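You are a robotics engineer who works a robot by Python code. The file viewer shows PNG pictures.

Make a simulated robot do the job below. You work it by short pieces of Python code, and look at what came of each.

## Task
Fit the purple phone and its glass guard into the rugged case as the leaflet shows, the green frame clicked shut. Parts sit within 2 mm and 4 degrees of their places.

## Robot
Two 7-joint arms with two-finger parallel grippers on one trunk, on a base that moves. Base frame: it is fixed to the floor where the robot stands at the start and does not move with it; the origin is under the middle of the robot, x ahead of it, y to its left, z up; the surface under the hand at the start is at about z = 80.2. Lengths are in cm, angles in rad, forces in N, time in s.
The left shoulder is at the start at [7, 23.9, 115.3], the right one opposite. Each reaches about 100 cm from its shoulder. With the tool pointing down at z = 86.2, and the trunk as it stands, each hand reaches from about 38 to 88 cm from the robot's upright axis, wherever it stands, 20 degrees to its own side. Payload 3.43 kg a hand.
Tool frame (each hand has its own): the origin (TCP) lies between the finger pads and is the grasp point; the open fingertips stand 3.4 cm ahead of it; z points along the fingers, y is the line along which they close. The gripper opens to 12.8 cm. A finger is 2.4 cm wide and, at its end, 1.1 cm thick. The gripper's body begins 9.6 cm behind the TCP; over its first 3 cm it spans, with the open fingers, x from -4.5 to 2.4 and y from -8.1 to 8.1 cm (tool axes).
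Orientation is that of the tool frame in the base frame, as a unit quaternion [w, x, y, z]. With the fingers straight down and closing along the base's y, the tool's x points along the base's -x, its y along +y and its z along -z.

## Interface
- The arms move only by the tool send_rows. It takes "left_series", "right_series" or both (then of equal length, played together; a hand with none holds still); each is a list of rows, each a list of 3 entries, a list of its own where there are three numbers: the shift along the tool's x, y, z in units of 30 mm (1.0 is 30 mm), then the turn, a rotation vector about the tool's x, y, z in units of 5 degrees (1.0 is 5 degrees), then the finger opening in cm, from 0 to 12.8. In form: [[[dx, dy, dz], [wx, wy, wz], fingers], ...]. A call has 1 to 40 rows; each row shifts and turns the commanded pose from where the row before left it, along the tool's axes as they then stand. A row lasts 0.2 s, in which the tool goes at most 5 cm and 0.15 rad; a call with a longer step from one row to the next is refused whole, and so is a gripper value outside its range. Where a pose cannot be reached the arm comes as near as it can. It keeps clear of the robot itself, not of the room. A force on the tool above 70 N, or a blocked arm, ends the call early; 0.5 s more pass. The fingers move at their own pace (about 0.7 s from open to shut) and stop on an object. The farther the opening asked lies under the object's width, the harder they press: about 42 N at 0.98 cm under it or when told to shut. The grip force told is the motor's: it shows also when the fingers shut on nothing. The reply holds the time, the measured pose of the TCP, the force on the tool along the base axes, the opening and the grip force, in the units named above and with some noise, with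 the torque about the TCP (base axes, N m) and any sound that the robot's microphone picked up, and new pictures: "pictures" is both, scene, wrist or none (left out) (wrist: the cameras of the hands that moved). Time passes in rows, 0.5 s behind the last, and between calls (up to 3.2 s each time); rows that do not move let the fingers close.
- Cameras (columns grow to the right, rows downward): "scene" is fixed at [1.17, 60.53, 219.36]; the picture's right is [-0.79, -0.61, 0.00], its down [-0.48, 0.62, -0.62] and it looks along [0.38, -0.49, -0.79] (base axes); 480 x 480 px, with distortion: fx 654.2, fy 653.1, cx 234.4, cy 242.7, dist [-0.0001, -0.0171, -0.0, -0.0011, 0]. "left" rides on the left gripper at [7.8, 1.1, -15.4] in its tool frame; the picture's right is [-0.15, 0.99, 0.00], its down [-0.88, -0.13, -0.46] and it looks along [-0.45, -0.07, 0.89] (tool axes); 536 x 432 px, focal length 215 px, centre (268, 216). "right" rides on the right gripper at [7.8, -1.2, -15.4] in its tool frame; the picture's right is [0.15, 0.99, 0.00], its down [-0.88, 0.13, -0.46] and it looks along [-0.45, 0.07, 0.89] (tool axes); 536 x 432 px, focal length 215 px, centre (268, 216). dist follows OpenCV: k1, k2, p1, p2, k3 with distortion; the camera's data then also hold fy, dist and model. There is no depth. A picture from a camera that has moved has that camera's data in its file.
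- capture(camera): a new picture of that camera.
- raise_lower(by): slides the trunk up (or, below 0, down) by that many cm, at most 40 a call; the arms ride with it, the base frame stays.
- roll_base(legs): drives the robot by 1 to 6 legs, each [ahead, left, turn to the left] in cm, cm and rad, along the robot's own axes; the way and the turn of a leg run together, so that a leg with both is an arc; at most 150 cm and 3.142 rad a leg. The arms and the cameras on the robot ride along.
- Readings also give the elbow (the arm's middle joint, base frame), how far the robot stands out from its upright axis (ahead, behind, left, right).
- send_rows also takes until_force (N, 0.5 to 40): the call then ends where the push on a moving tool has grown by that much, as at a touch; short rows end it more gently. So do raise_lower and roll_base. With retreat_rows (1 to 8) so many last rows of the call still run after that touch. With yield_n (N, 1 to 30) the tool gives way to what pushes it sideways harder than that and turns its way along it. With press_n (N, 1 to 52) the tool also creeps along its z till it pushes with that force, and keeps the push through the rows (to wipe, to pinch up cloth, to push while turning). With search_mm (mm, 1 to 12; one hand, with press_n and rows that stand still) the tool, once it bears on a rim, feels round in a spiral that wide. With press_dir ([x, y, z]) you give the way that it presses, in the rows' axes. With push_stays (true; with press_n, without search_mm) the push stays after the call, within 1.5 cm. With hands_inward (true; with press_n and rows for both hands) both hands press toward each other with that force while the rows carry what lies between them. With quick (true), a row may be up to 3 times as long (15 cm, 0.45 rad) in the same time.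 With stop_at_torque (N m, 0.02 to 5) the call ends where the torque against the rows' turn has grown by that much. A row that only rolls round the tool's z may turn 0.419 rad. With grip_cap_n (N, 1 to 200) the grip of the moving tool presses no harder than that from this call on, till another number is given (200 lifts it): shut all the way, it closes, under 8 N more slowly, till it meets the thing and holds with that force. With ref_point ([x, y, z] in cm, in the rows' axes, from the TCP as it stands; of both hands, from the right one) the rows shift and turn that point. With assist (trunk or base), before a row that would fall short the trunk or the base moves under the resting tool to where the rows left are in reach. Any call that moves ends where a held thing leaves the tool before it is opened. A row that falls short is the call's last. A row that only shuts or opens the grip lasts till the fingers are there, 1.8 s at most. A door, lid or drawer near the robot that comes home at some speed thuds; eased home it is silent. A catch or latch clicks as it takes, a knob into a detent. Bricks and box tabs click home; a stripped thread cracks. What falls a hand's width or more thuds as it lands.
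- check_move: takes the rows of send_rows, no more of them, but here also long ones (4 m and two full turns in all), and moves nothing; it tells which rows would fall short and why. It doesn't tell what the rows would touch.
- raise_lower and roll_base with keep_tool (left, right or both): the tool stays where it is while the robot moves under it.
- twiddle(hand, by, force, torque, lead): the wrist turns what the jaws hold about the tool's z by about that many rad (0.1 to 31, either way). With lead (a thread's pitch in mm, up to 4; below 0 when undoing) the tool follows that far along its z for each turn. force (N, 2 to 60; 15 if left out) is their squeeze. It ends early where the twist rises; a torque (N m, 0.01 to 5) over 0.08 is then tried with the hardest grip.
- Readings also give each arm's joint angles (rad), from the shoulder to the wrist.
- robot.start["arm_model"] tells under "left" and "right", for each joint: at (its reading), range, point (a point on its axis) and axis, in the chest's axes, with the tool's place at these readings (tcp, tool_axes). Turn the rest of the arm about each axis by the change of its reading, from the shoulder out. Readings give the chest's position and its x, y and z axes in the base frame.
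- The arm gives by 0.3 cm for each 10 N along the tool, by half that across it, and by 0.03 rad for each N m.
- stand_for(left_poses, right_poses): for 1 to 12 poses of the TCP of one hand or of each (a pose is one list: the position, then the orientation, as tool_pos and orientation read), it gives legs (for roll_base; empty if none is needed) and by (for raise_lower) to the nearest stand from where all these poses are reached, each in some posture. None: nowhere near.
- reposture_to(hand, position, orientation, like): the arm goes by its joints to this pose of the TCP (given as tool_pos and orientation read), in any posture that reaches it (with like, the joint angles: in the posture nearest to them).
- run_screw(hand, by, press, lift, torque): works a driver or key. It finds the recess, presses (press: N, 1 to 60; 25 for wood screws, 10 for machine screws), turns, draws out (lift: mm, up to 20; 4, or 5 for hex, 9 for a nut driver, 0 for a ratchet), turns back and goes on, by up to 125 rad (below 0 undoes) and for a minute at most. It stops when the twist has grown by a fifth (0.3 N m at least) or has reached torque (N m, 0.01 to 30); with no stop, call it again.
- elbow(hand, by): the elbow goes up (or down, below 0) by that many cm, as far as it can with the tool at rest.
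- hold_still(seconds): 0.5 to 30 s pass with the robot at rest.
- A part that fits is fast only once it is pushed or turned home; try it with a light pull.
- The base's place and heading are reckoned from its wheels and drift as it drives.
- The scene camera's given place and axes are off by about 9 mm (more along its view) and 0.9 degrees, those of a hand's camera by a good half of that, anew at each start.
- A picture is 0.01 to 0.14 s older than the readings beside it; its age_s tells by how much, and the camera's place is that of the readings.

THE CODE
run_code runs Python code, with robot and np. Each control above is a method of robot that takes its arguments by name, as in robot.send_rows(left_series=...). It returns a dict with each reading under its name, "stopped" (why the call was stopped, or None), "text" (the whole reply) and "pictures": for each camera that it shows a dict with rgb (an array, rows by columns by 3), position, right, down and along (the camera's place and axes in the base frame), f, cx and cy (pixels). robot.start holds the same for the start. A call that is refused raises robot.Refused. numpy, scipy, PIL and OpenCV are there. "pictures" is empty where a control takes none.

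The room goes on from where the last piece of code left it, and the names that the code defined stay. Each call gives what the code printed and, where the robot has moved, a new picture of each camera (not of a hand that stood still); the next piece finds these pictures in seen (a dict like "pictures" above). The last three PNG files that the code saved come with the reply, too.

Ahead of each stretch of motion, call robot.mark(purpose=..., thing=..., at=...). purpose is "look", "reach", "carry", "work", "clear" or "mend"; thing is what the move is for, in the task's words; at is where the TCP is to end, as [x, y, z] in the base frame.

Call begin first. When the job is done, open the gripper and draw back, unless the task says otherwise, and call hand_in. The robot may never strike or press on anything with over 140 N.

Request:
begin()

```text
The code runs in /workdir/runs/start0.
clock: 0.0
left_tool_pos: [57.68, 10.77, 109.71]
left_orientation: [0.0, 0.0, 1.0, 0.0]
left_ft_force: [0.2, -0.1, -0.8]
left_moment: [-0.03, -0.02, 0.02]
left_width: 12.8
left_finger_force: 0.0
left_joint angles: [1.791, 0.489, -1.381, 1.735, -1.326, 1.822, -1.845]
left_elbow: [45.41, 41.16, 124.47]
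right_tool_pos: [63.58, -37.37, 108.39]
right_orientation: [-0.001, 0.0, 1.0, 0.0]
right_ft_force: [-0.6, 0.4, 0.2]
right_moment: [0.02, 0.07, 0.0]
right_width: 12.82
right_finger_force: 0.1
right_joint angles: [1.613, 0.848, -1.161, 1.531, -1.562, 2.011, -2.45]
right_elbow: [37.49, -53.98, 118.1]
trunk travel left (down, up): [-63.3, 30.7]
robot x, y, heading: [-0.09, 0.07, -0.002]
stands out: [69.4, 29.9, 48.5, 62.5]
chest position: [0.56, -0.1, 115.37]
chest axes: [[1.0, 0.0, -0.0045], [0.0, 1.0, 0.0009], [0.0045, -0.0009, 1.0]]
at 0 s; pictures: scene, right, left
```

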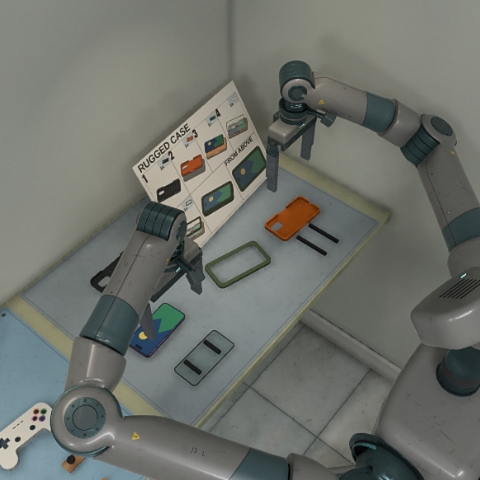

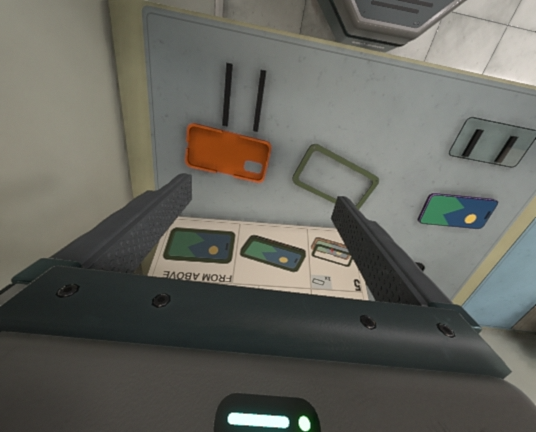

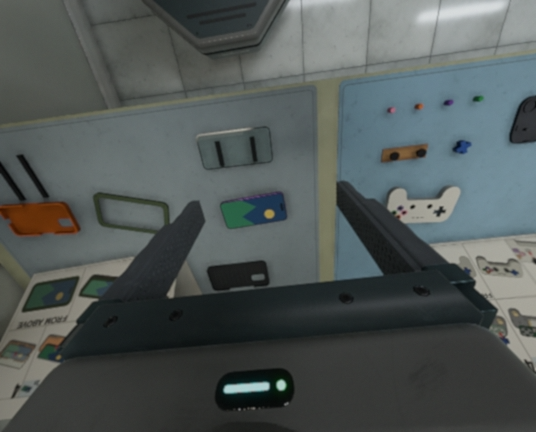

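```python
from PIL import Image
import cv2, os
print(robot.start.keys())
P=robot.start['pictures']
for k,v in P.items():
    print(k,{a:(b if a!='rgb' else b.shape) for a,b in v.items()})
def up(rgb,box,s,name):
    x0,y0,x1,y1=box
    im=Image.fromarray(rgb[y0:y1,x0:x1]).resize((int((x1-x0)*s),int((y1-y0)*s)),Image.LANCZOS); im.save(name)
up(P['scene']['rgb'],(120,70,280,250),6,'a.png')
up(P['scene']['rgb'],(70,170,360,410),4,'b.png')
up(P['right']['rgb'][::-1,::-1].copy(),(130,110,410,390),4,'c.png')
print(robot.start['arm_model'])
```

```text
dict_keys(['stopped', 'text', 'clock', 'left_tool_pos', 'left_orientation', 'left_ft_force', 'left_moment', 'left_width', 'left_finger_force', 'left_joint angles', 'left_elbow', 'right_tool_pos', 'right_orientation', 'right_ft_force', 'right_moment', 'right_width', 'right_finger_force', 'right_joint angles', 'right_elbow', 'trunk travel left (down, up)', 'robot x, y, heading', 'stands out', 'chest position', 'chest axes', 'pictures', 'arm_model'])
scene {'position': array([  1.17,  60.53, 219.36]), 'right': array([-0.7927, -0.6097,  0.    ]), 'down': array([-0.4793,  0.6232, -0.618 ]), 'along': array([ 0.3768, -0.4899, -0.7862]), 'f': 654.2, 'cx': 234.4, 'cy': 242.7, 'fy': 653.1, 'dist': array([-0.0001, -0.0171, -0.    , -0.0011,  0.    ]), 'model': 'radial', 'age_s': 0.028, 'rgb': (480, 480, 3)}
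right {'position': array([ 55.94, -38.64, 123.75]), 'right': array([-1.455e-01,  9.893e-01,  9.000e-04]), 'down': array([0.8809, 0.1291, 0.4554]), 'along': array([ 0.4504,  0.067 , -0.8903]), 'f': 215.1, 'cx': 268.0, 'cy': 216.0, 'age_s': 0.028, 'rgb': (432, 536, 3)}
left {'position': array([ 49.86,  11.96, 125.18]), 'right': array([1.471e-01, 9.892e-01, 5.000e-04]), 'down': array([ 0.881 , -0.1312,  0.4546]), 'along': array([ 0.4498, -0.0664, -0.8907]), 'f': 215.1, 'cx': 268.0, 'cy': 216.0, 'age_s': 0.017, 'rgb': (432, 536, 3)}
{'left': {'at': [1.79123, 0.48869, -1.38038, 1.73538, -1.3268, 1.82247, -1.84446], 'range': [[-1.15192, 2.96706], [-0.40143, 2.56563], [-2.56563, 2.56563], [0.03491, 2.51327], [-2.86234, 2.86234], [-2.00713, 2.00713], [-3.00197, 3.00197]], 'point': [[6.48, 16.43, 0.05], [6.48, 24.04, 0.05], [17.54, 30.08, 2.57], [44.68, 41.33, 9.41], [50.48, 32.34, 12.91], [56.45, 11.01, 18.68], [56.49, 11.01, 13.18]], 'axis': [[0.0, -1.0, 0.0009], [-0.2231, 0.0008, 0.9748], [-0.8607, -0.4696, -0.1965], [0.3057, -0.168, -0.9372], [-0.2606, 0.932, -0.252], [0.9625, 0.2712, 0.0075], [-0.0081, 0.0009, 1.0]], 'slides': [False, False, False, False, False, False, False], 'tcp': [56.64, 10.99, -4.92], 'tool_axes': [[-1.0, -0.0009, -0.0081], [-0.0009, 1.0, -0.0009], [0.0081, -0.0009, -1.0]]}, 'right': {'at': [1.61268, 0.84736, -1.16064, 1.53013, -1.5619, 2.01027, -2.45097], 'range': [[-1.15192, 2.96706], [-0.40143, 2.56563], [-2.56563, 2.56563], [0.03491, 2.51327], [-2.86234, 2.86234], [-2.00713, 2.00713], [-3.00197, 3.00197]], 'point': [[6.48, -16.23, 0.08], [6.48, -23.85, 0.09], [14.98, -33.48, 0.49], [36.99, -53.97, 2.83], [46.54, -50.29, 7.51], [62.44, -37.09, 17.36], [62.48, -37.1, 11.86]], 'axis': [[0.0, -1.0, 0.0009], [0.0463, -0.0009, -0.9989], [0.6612, -0.7495,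 0.0313], [-0.341, -0.2631, 0.9025], [0.6945, 0.5765, 0.4305], [-0.6365, 0.7712, -0.0058], [0.008, -0.0009, -1.0]], 'slides': [False, False, False, False, False, False, False], 'tcp': [62.62, -37.12, -6.24], 'tool_axes': [[-1.0, 0.0006, -0.008], [0.0006, 1.0, -0.0009], [0.008, -0.0009, -1.0]]}}
at 0 s; pictures: a.png, b.png, c.png
```

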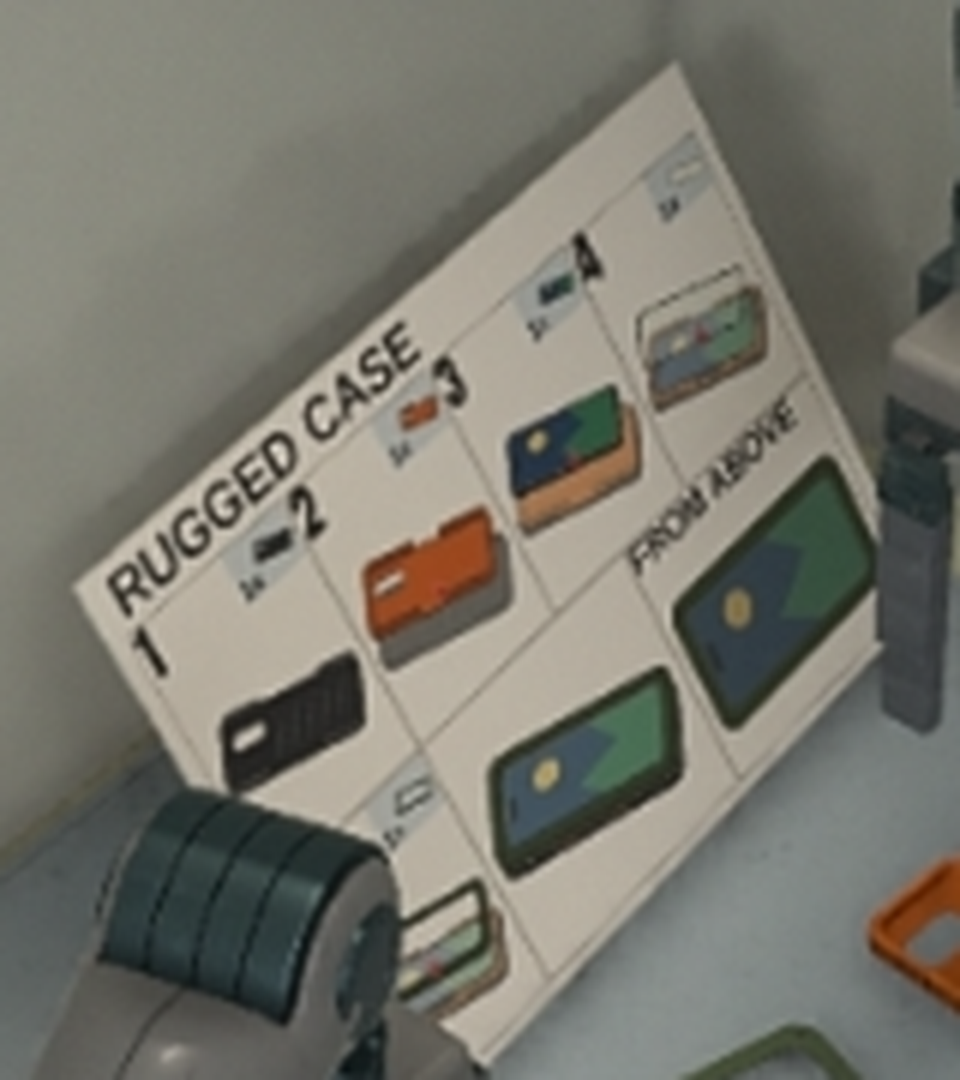

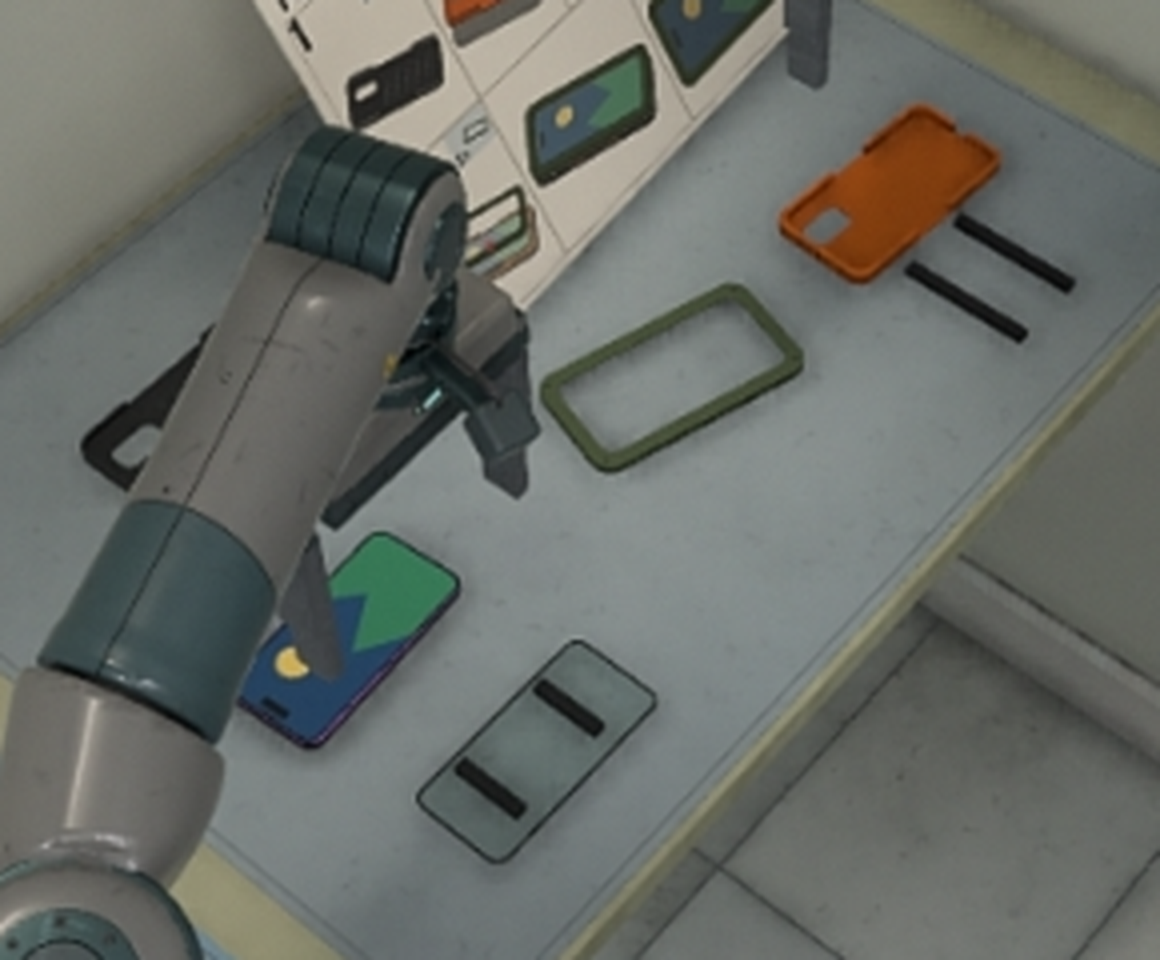

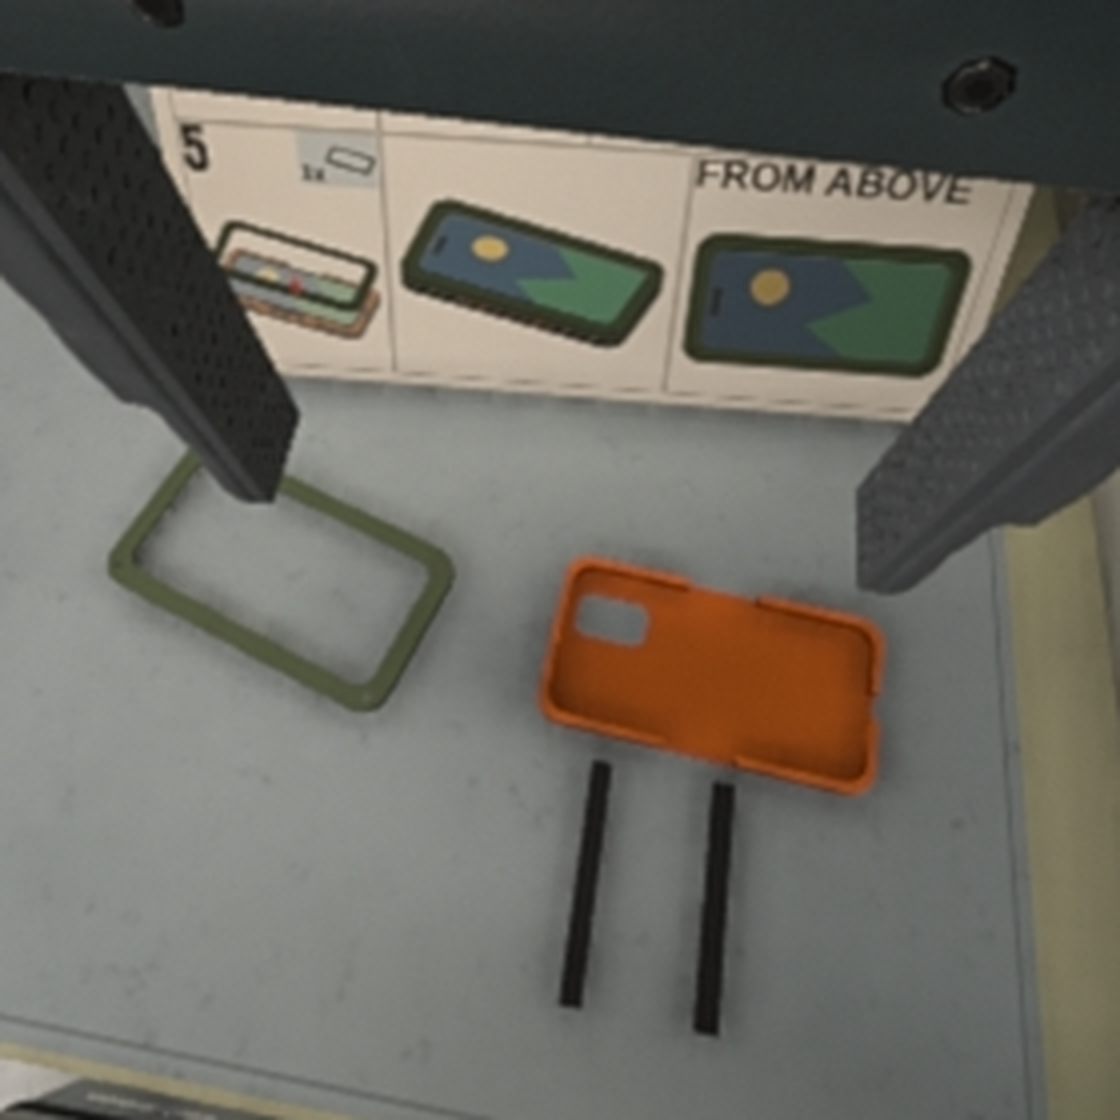

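```python
from scipy.spatial.transform import Rotation as Rot
def cap(cam,n=1):
    ims=[];
    for i in range(n):
        r=robot.capture(camera=cam); p=r['pictures'][cam]; ims.append(p['rgb'].astype(float))
    p=dict(p); p['rgb']=np.clip(np.mean(ims,0)+0.5,0,255).astype(np.uint8); p['r']={k:v for k,v in r.items() if k!='pictures'}
    return p
def proj(p,X):
    X=np.asarray(X,float); d=X-p['position']
    x=d@p['right']/(d@p['along']); y=d@p['down']/(d@p['along'])
    if 'dist' in p:
        k1,k2,p1,p2,k3=p['dist']; r2=x*x+y*y; k=1+k1*r2+k2*r2**2+k3*r2**3
        x,y=x*k+2*p1*x*y+p2*(r2+2*x*x), y*k+p1*(r2+2*y*y)+2*p2*x*y
    return np.stack([p['cx']+p['f']*x,p['cy']+p.get('fy',p['f'])*y],-1)
def ray(p,u,v):
    x=(u-p['cx'])/p['f']; y=(v-p['cy'])/p.get('fy',p['f'])
    if 'dist' in p:
        K=np.array([[p['f'],0,p['cx']],[0,p['fy'],p['cy']],[0,0,1]])
        x,y=cv2.undistortPoints(np.array([[[u,v]]],float),K,np.array(p['dist']))[0,0]
    d=p['along']+x*p['right']+y*p['down']; return d/np.linalg.norm(d)
def hit(p,u,v,z):
    d=ray(p,u,v); return p['position']+d*(z-p['position'][2])/d[2]
def rect(p,xr,yr,z,s=20,name=None,grid=5):
    # picture: up = +x, left = +y
    xs=np.arange(xr[1],xr[0],-1/s); ys=np.arange(yr[1],yr[0],-1/s)
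    X,Y=np.meshgrid(xs,ys,indexing='ij'); W=np.stack([X,Y,np.full_like(X,z)],-1)
    uv=proj(p,W).astype(np.float32)
    im=cv2.remap(p['rgb'],uv[...,0],uv[...,1],cv2.INTER_CUBIC)
    if name:
        o=im.copy()
        if grid:
            for x in np.arange(np.ceil(xr[0]/grid)*grid,xr[1],grid):
                i=int(round((xr[1]-x)*s)); cv2.putText(o,f'{x:g}',(2,i-2),0,0.45,(255,255,0),1)
                for y in np.arange(np.ceil(yr[0]/grid)*grid,yr[1],grid):
                    j=int(round((yr[1]-y)*s)); cv2.drawMarker(o,(j,i),(255,255,0),cv2.MARKER_CROSS,7,1)
            for y in np.arange(np.ceil(yr[0]/grid)*grid,yr[1],grid):
                j=int(round((yr[1]-y)*s)); cv2.putText(o,f'{y:g}',(j+2,12),0,0.45,(255,255,0),1)
        Image.fromarray(o).save(name)
    return im
S0=cap('scene',8); L0=cap('left',8); R0=cap('right',8)
print(S0['r']['text'])
rect(S0,(30,85),(-55,20),80.5,16,'a.png'); rect(L0,(30,85),(-55,20),80.5,16,'b.png'); rect(R0,(30,85),(-55,20),80.5,16,'c.png');
```

```text
taken
at 0 s; pictures: a.png, b.png, c.png
```

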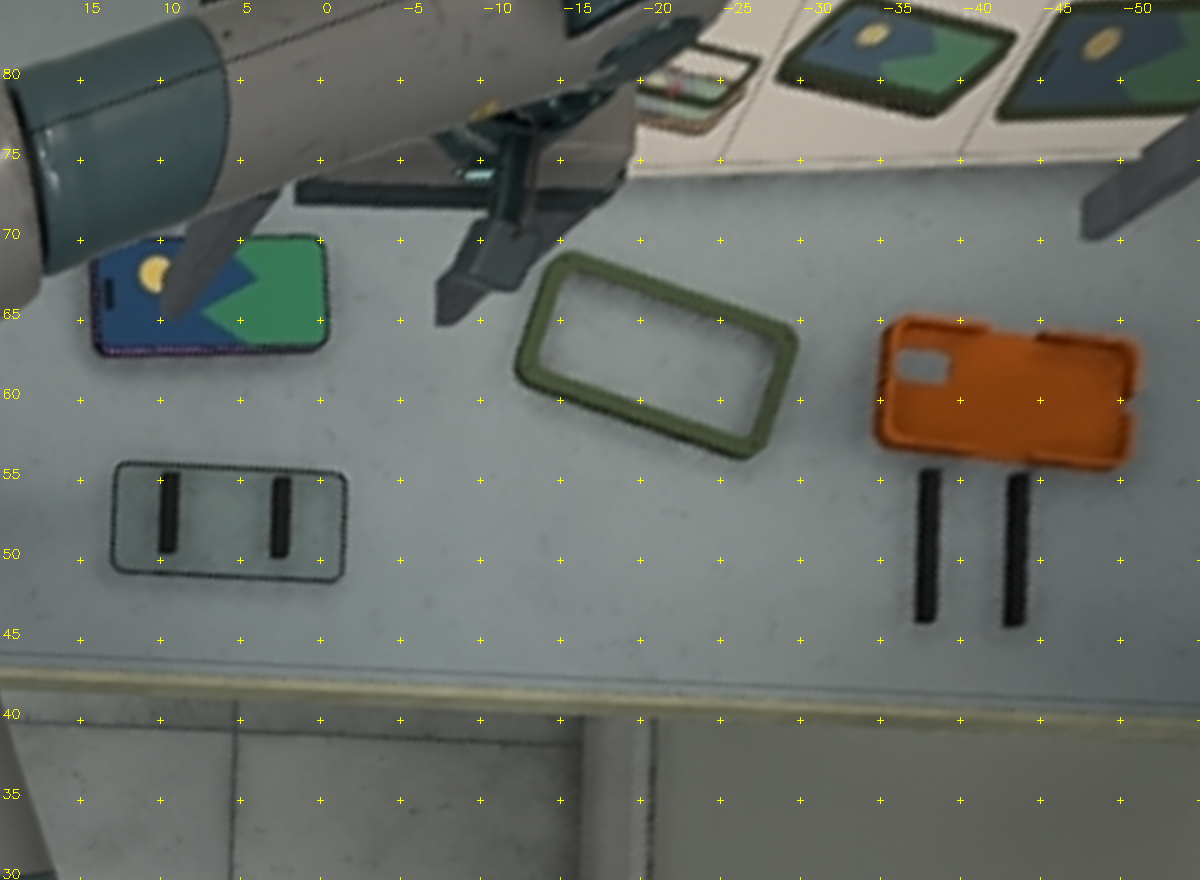

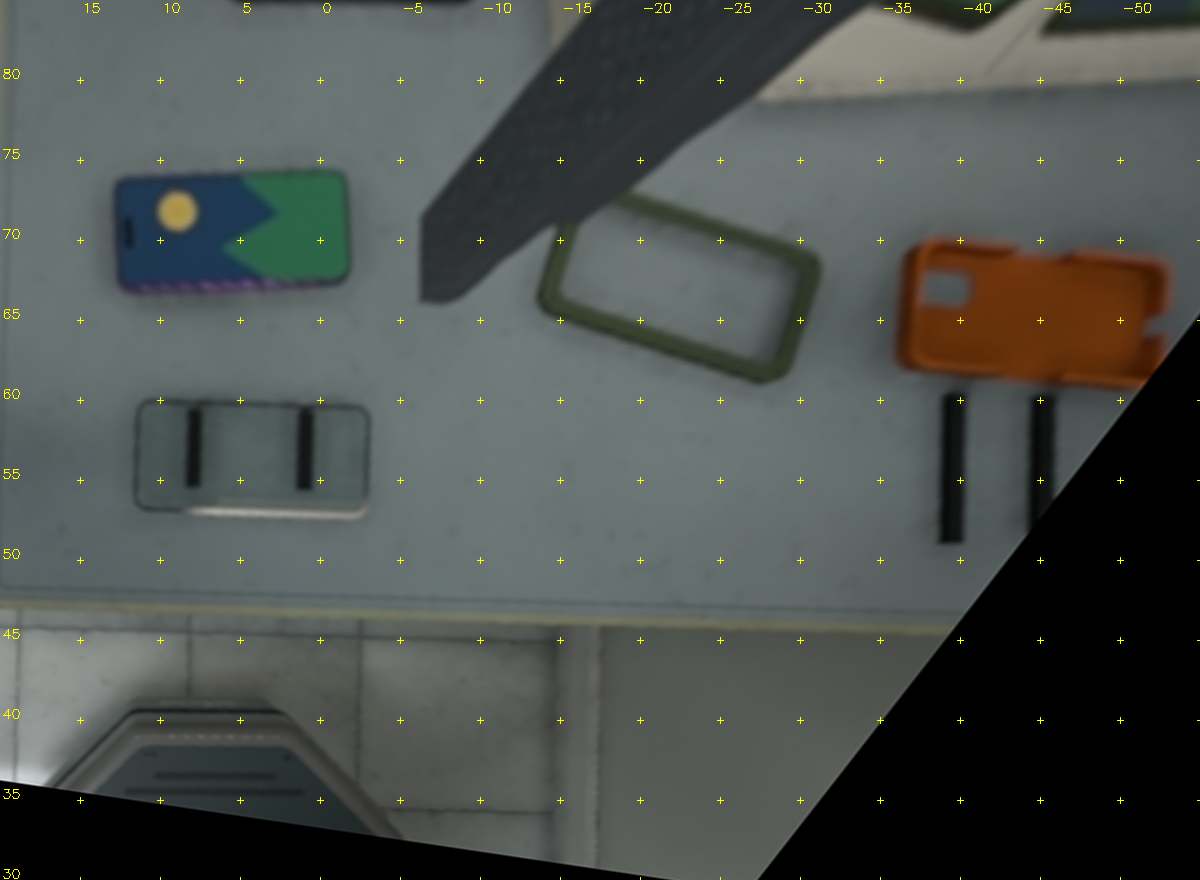

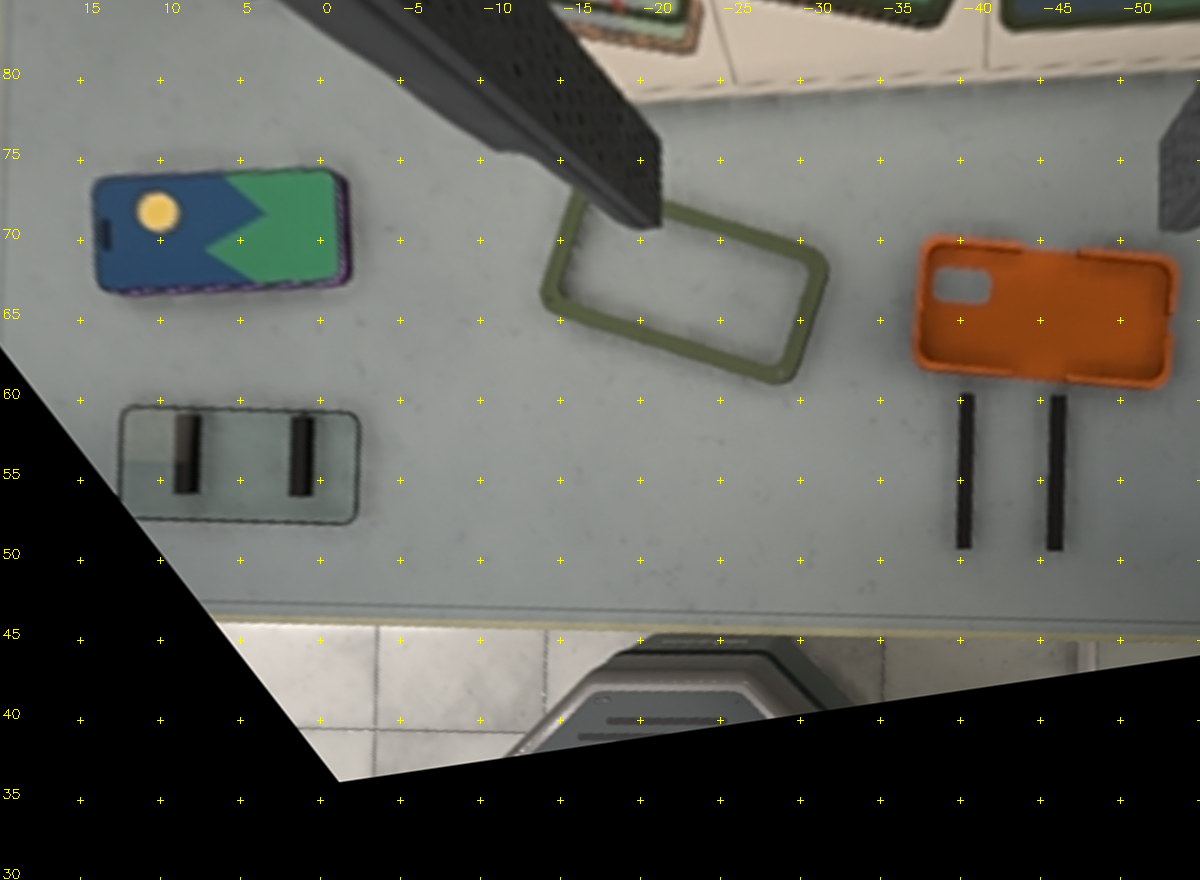

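```python
rect(L0,(60,105),(-25,25),80.5,22,'a.png')
def quad(p,pts,w,h,name):
    M=cv2.getPerspectiveTransform(np.float32(pts),np.float32([[0,0],[w,0],[w,h],[0,h]]))
    Image.fromarray(cv2.warpPerspective(p['rgb'],M,(w,h),flags=cv2.INTER_LANCZOS4)).save(name)
quad(S0,[(132,167),(232.5,80),(277,170),(187,259)],1300,900,'b.png')
up(L0['rgb'][::-1,::-1].copy(),(230,120,360,320),6,'c.png')
```

```text
at 0 s; pictures: a.png, b.png, c.png
```

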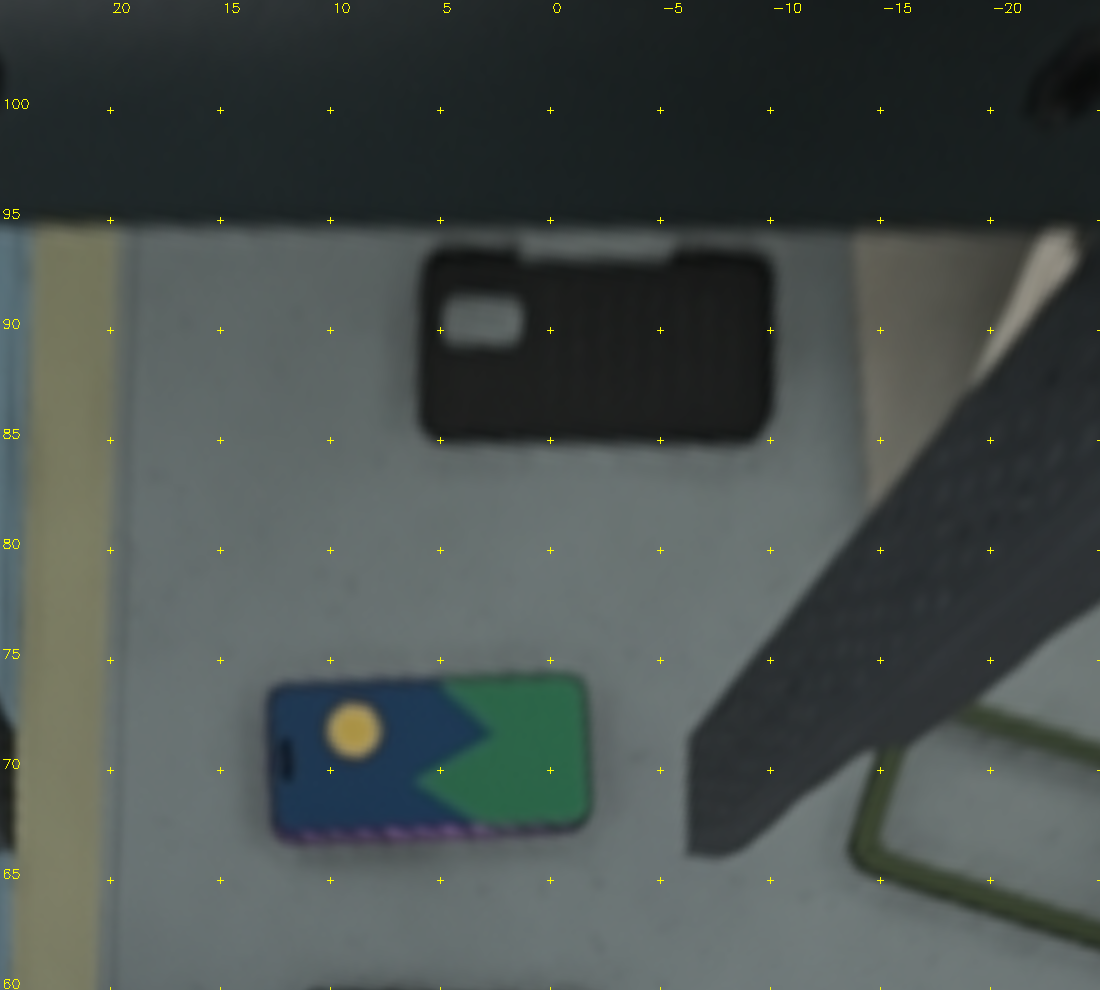

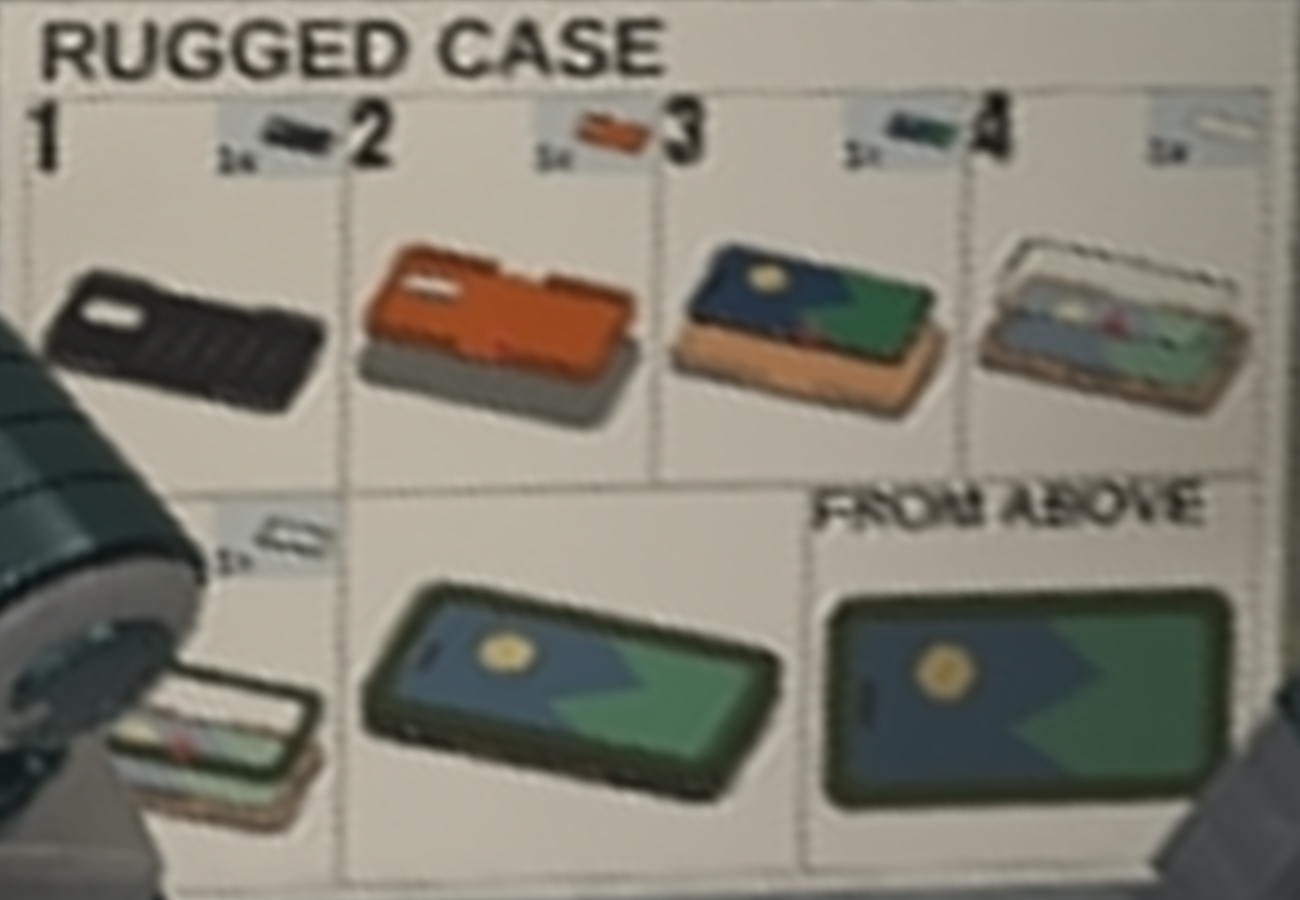

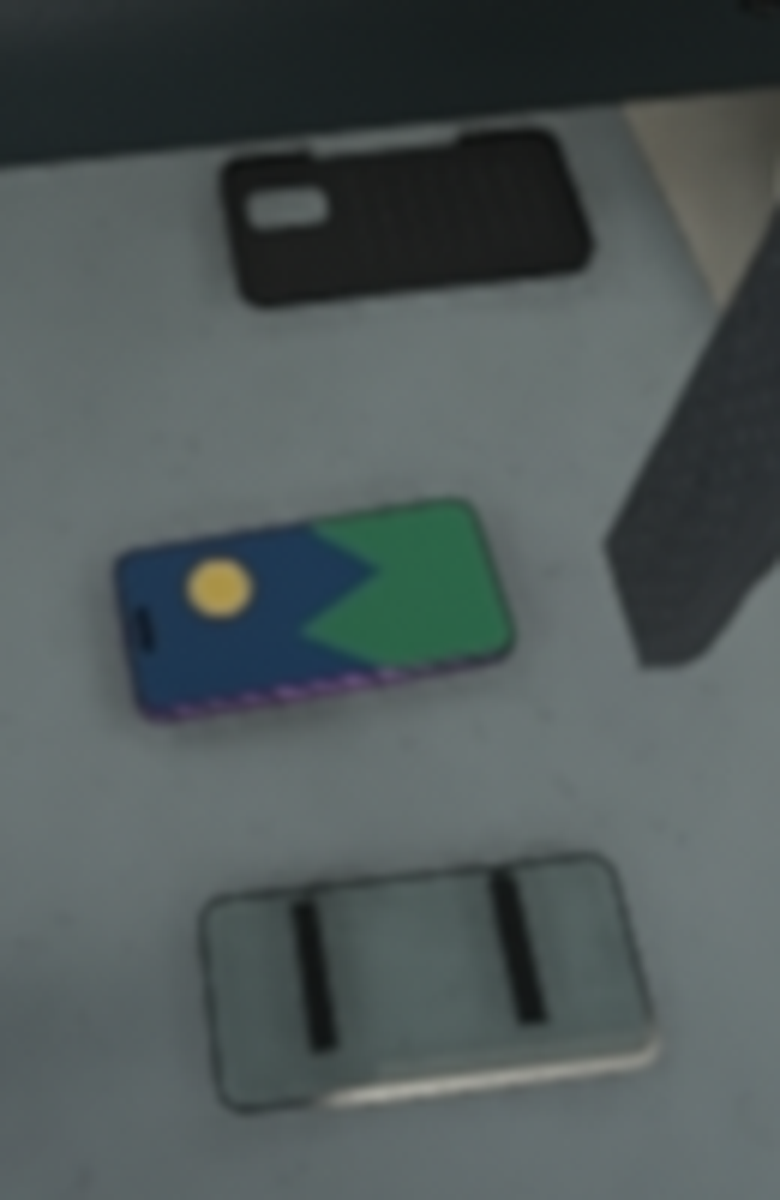

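```python
def Rdown(yaw):  # yaw in degrees about base z from the start orientation
    return Rot.from_euler('z',yaw,degrees=True)*Rot.from_quat([0,1,0,0])
def q_of(R):
    q=R.as_quat(); return [float(q[3]),float(q[0]),float(q[1]),float(q[2])]
def R_of(q): return Rot.from_quat([q[1],q[2],q[3],q[0]])
rp=[[65.5,-43,83.8]+q_of(Rdown(-94)),[89,0,84]+q_of(Rdown(-90)),[89,0,94]+q_of(Rdown(-90)),[67.5,-22.7,83.8]+q_of(Rdown(-108)),[93,6,85]+q_of(Rdown(-90))]
lp=[[70.5,5.5,83.8]+q_of(Rdown(92)),[89,-2,84]+q_of(Rdown(90)),[89,-2,94]+q_of(Rdown(90)),[56,4.3,84]+q_of(Rdown(88))]
print(robot.stand_for(left_poses=lp,right_poses=rp))
print(robot.stand_for(left_poses=lp))
from scipy.optimize import least_squares
# rough correction of the scene camera from table features
def r2w(px,py): return np.array([85-py/16,20-px/16,80.5])
pairs=[((929,470),(966,395)),((926,622),(964,548)),((1019,474),(1058,396)),((1014,626),(1055,550)),((924,366),(962,286)),((168,512),(190,451)),((281,517),(303,453)),((656,356),(683,282))]
uvS=np.array([proj(S0,r2w(*a)) for a,b in pairs]); W=np.array([r2w(*b) for a,b in pairs])
def pert(p,d):
    q=dict(p); R=Rot.from_rotvec(d[3:6])
    for k in('right','down','along'): q[k]=R.apply(p[k])
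    q['position']=p['position']+d[:3]; return q
f=lambda d: np.r_[(proj(pert(S0,d),W)-uvS).ravel()/0.7,d[:3]/0.9,d[3:]/0.016]
sol=least_squares(f,np.zeros(6)); dS=sol.x; print(dS,np.round(sol.fun,1))
S0c=pert(S0,dS)
# leaflet plane: bottom edge and top corners
for uv in [(202,247),(266,178)]: print(hit(S0c,*uv,80.3))
for z in (100,104,108,112): print(z,hit(S0c,132,167,z),hit(S0c,232.5,80,z))
def tri(obs):
    A=np.zeros((3,3));b=np.zeros(3)
    for p,u,v in obs:
        d=ray(p,u,v); M=np.eye(3)-np.outer(d,d); A+=M; b+=M@p['position']
    X=np.linalg.solve(A,b); return X,[np.round(proj(p,X)-[u,v],1) for p,u,v in obs]
print(tri([(S0c,120+545/6-.5,70+775/6-.5),(R0,535-(130+490/4-.5),431-(110+248/4-.5))]))
print(tri([(S0c,120+737/6-.5,70+610/6-.5),(R0,535-(130+769/4-.5),431-(110+287/4-.5))]))
print(tri([(S0c,120+423/6-.5,70+745/6-.5),(R0,535-(130+381/4-.5),431-(110+132/4-.5))]))
up(L0['rgb'][::-1,::-1].copy(),(320,20,536,290),4,'a.png')
up(R0['rgb'][::-1,::-1].copy(),(150,215,250,295),10,'b.png')
up(S0['rgb'],(195,230,285,300),11,'c.png')
```

```text
{'stopped': None, 'text': 'legs: [[30.0, 7.5, 0.0]]\nby: 0.0', 'legs': [[30.0, 7.5, 0.0]], 'by': 0.0, 'pictures': {}}
{'stopped': None, 'text': 'legs: [[30.0, 0.0, 0.0]]\nby: 10.0', 'legs': [[30.0, 0.0, 0.0]], 'by': 10.0, 'pictures': {}}
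[ 0.33661542  0.17922511  0.33883522 -0.01160333 -0.01498533  0.01429371] [ 0.5  0.3 -0.1 -0.2  0.1  0.1 -0.  -0.4  0.1 -0.4  0.3 -0.2 -0.4  0.2
 -0.5  0.6  0.4  0.2  0.4 -0.7 -0.9  0.9]
[ 78.70168606 -21.40700093  80.3       ]
[ 80.78307325 -53.54271371  80.3       ]
100 [ 99.49595148 -19.04380604 100.        ] [101.78306545 -64.08368422 100.        ]
104 [ 96.22142217 -16.37868299 104.        ] [ 98.43210719 -59.91345452 104.        ]
108 [ 92.94689286 -13.71355994 108.        ] [ 95.08114894 -55.74322482 108.        ]
112 [ 89.67236355 -11.0484369  112.        ] [ 91.73019068 -51.57299513 112.        ]
(array([ 83.67729538, -31.37342848,  87.9697148 ]), [array([0., 0.]), array([-0. ,  0.1])])
(array([ 83.92891397, -46.00159992,  87.09155037]), [array([-0., -0.]), array([ 0. , -0.1])])
(array([ 85.96395801, -25.91308346,  92.99706627]), [array([0., 0.]), array([-0. ,  0.1])])
at 0 s; pictures: scene, a.png, b.png, c.png
```

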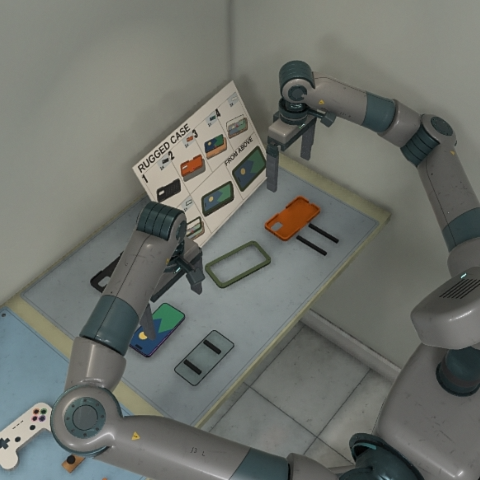

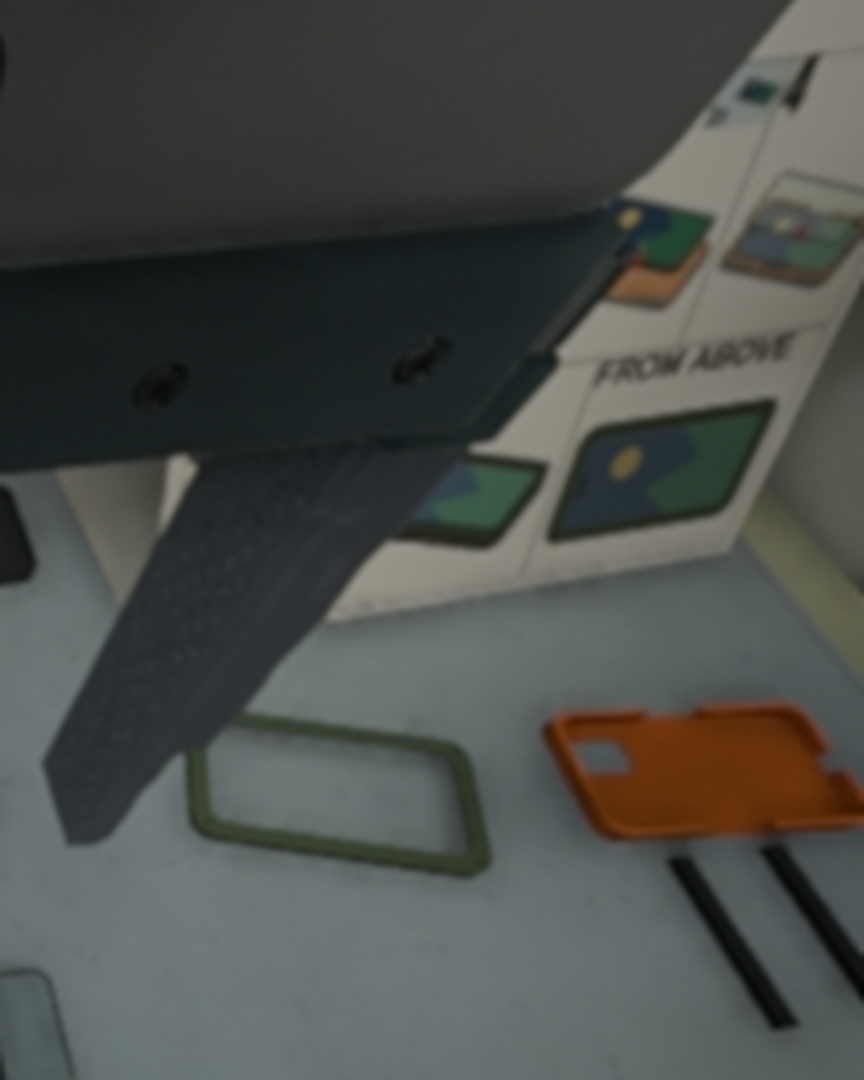

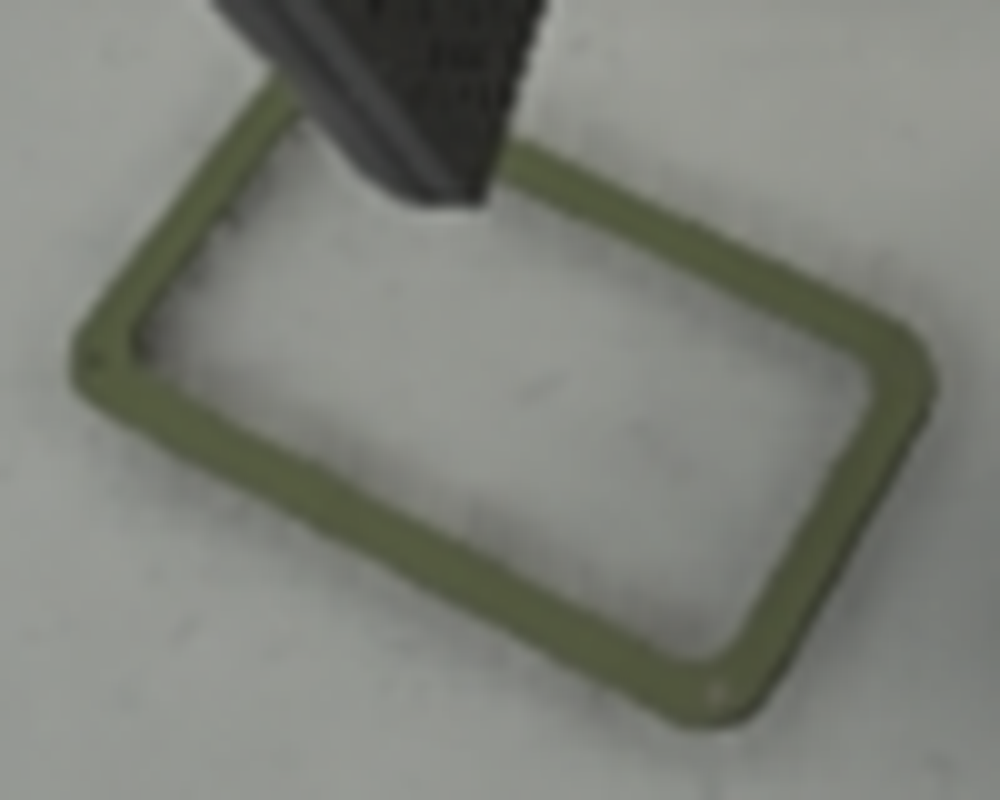

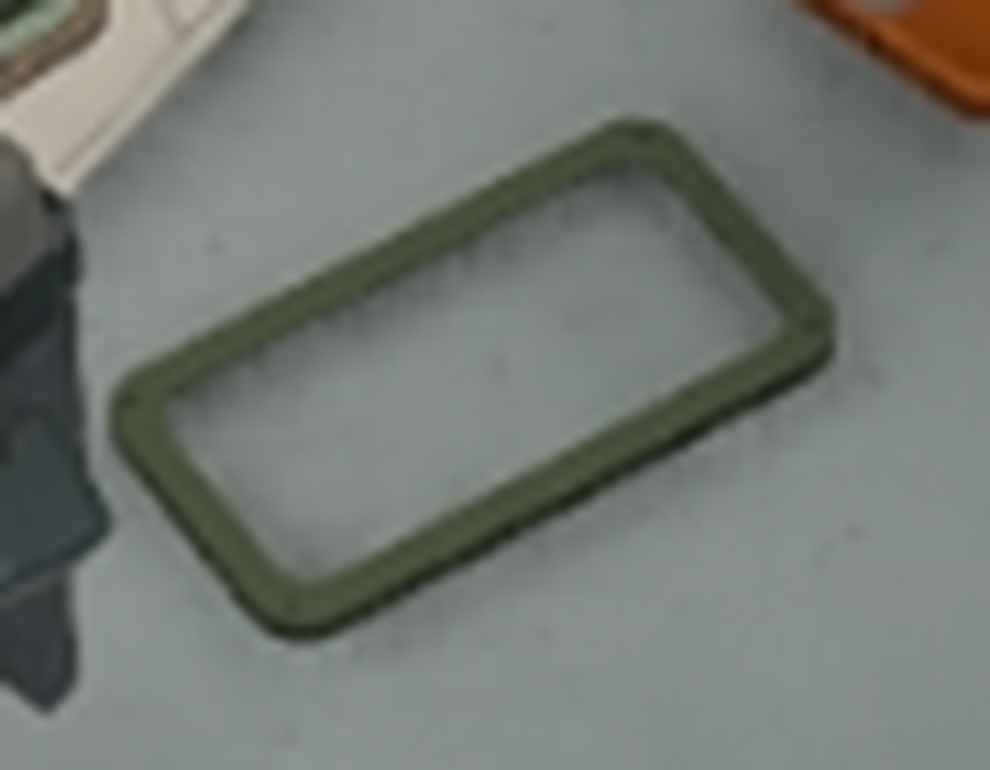

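```python
for i in range(4):
    r=robot.capture(camera='right'); p=r['pictures']['right']; print(r.keys(),p['position'],p['along'],p['right'])
AM=robot.start['arm_model']['right']
def fk(q,AM=AM):
    T=np.eye(4); pts=[]
    for i in range(7):
        a=np.array(AM['axis'][i]); a/=np.linalg.norm(a); c=np.array(AM['point'][i])
        pts.append((T@np.r_[c,1])[:3])
        R=Rot.from_rotvec(a*(q[i]-AM['at'][i])).as_matrix(); M=np.eye(4); M[:3,:3]=R; M[:3,3]=c-R@c; T=T@M
    return (T@np.r_[AM['tcp'],1])[:3], T[:3,:3]@np.array(AM['tool_axes']).T, np.array(pts)
lo,hi=np.array(AM['range']).T
def ik(pos,R,base,q0):
    Rb=Rot.from_euler('z',base[2]); o=np.array([base[0],base[1],0])+Rb.apply([0.56,-0.1,115.37])
    pc=Rb.inv().apply(np.array(pos)-o); Rc=(Rb.inv()*R).as_matrix()
    def f(q):
        p,Rm,_=fk(q); return np.r_[p-pc,30*Rot.from_matrix(Rm@Rc.T).as_rotvec(),0.05*(q-q0)]
    s=least_squares(f,np.clip(q0,lo+.01,hi-.01),bounds=(lo,hi)); pts=Rb.apply(fk(s.x)[2])+o
    return s.x,np.abs(s.fun[:6]).max(),pts
q0=np.array(AM['at'])
for base in [(13,10,0.15),(14,8,0.2)]:
    print(base)
    for nm,pos,yaw in [('liner',[65.5,-43,83.8],-94),('shell',[89,0,84],-90),('shellhi',[89,0,94],-90),('corner',[93,6,85],-90),('phone',[70.5,5.7,83.8],-88),('glass',[56,4.3,84],-92),('glasshi',[56,4.3,92],-92),('frame',[67.5,-22.7,83.8],-108)]:
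        q,e,pts=ik(pos,Rdown(yaw),base,q0); print(nm,np.round(q,2),round(e,3),np.round(pts[3]),np.round(pts[5]))
up(R0['rgb'],(130,160,220,240),10,'a.png'); up(R0['rgb'],(310,180,400,260),10,'b.png')
```

```text
dict_keys(['stopped', 'text', 'taken', 'pictures']) [ 55.94 -38.64 123.75] [ 0.4504  0.067  -0.8903] [-1.455e-01  9.893e-01  9.000e-04]
dict_keys(['stopped', 'text', 'taken', 'pictures']) [ 55.94 -38.64 123.75] [ 0.4504  0.067  -0.8903] [-1.455e-01  9.893e-01  9.000e-04]
dict_keys(['stopped', 'text', 'taken', 'pictures']) [ 55.94 -38.64 123.75] [ 0.4504  0.067  -0.8903] [-1.455e-01  9.893e-01  9.000e-04]
dict_keys(['stopped', 'text', 'taken', 'pictures']) [ 55.94 -38.64 123.75] [ 0.4504  0.067  -0.8903] [-1.455e-01  9.893e-01  9.000e-04]
(13, 10, 0.15)
liner [ 1.26  1.54 -1.48  1.83 -1.63  1.37 -1.06] 0.0 [ 34. -54. 114.] [ 66. -43. 107.]
shell [ 1.25  0.44 -1.16  1.19 -1.93  1.7  -0.75] 0.0 [ 64. -22. 104.] [ 89.   0. 108.]
shellhi [ 1.4   0.45 -1.16  1.22 -1.84  1.82 -0.72] 0.0 [ 65. -23. 110.] [ 89.   0. 118.]
corner [ 1.35  0.25 -1.23  0.87 -1.92  1.64 -0.85] 0.0 [ 66. -14. 107.] [ 93.   6. 109.]
phone [ 1.04  0.49 -1.06  1.88 -1.96  1.91 -0.26] 0.0 [ 60. -25.  97.] [ 71.   6. 107.]
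glass [ 0.95  0.53 -1.1   2.32 -1.9   2.01  0.2 ] 0.0 [ 58. -27.  94.] [ 56.   4. 108.]
glasshi [ 1.29  0.57 -1.24  2.35 -1.61  1.85  0.35] 0.0 [ 63. -28. 106.] [ 56.   4. 116.]
frame [ 1.11  1.21 -1.24  2.06 -1.75  1.56 -0.29] 0.0 [ 46. -49. 109.] [ 68. -23. 107.]
(14, 8, 0.2)
liner [ 1.3   1.62 -1.54  1.92 -1.64  1.34 -1.  ] 0.0 [ 35. -56. 115.] [ 66. -43. 107.]
shell [ 1.22  0.5  -1.14  1.29 -1.93  1.72 -0.68] 0.0 [ 66. -24. 104.] [ 89.   0. 108.]
shellhi [ 1.38  0.51 -1.15  1.31 -1.82  1.84 -0.64] 0.0 [ 67. -24. 109.] [ 89.   0. 118.]
corner [ 1.32  0.32 -1.2   0.99 -1.93  1.67 -0.76] 0.0 [ 68. -16. 106.] [ 93.   6. 109.]
phone [ 1.02  0.51 -1.05  1.92 -1.96  1.93 -0.19] 0.0 [ 63. -25.  97.] [ 71.   6. 107.]
glass [ 0.95  0.53 -1.11  2.36 -1.89  2.01  0.3 ] 0.0 [ 61. -26.  94.] [ 56.   4. 108.]
glasshi [ 1.3   0.57 -1.25  2.38 -1.61  1.85  0.44] 0.0 [ 66. -27. 106.] [ 56.   4. 116.]
frame [ 1.12  1.26 -1.27  2.13 -1.75  1.53 -0.21] 0.0 [ 48. -50. 109.] [ 68. -23. 107.]
at 0 s; pictures: a.png, b.png
```

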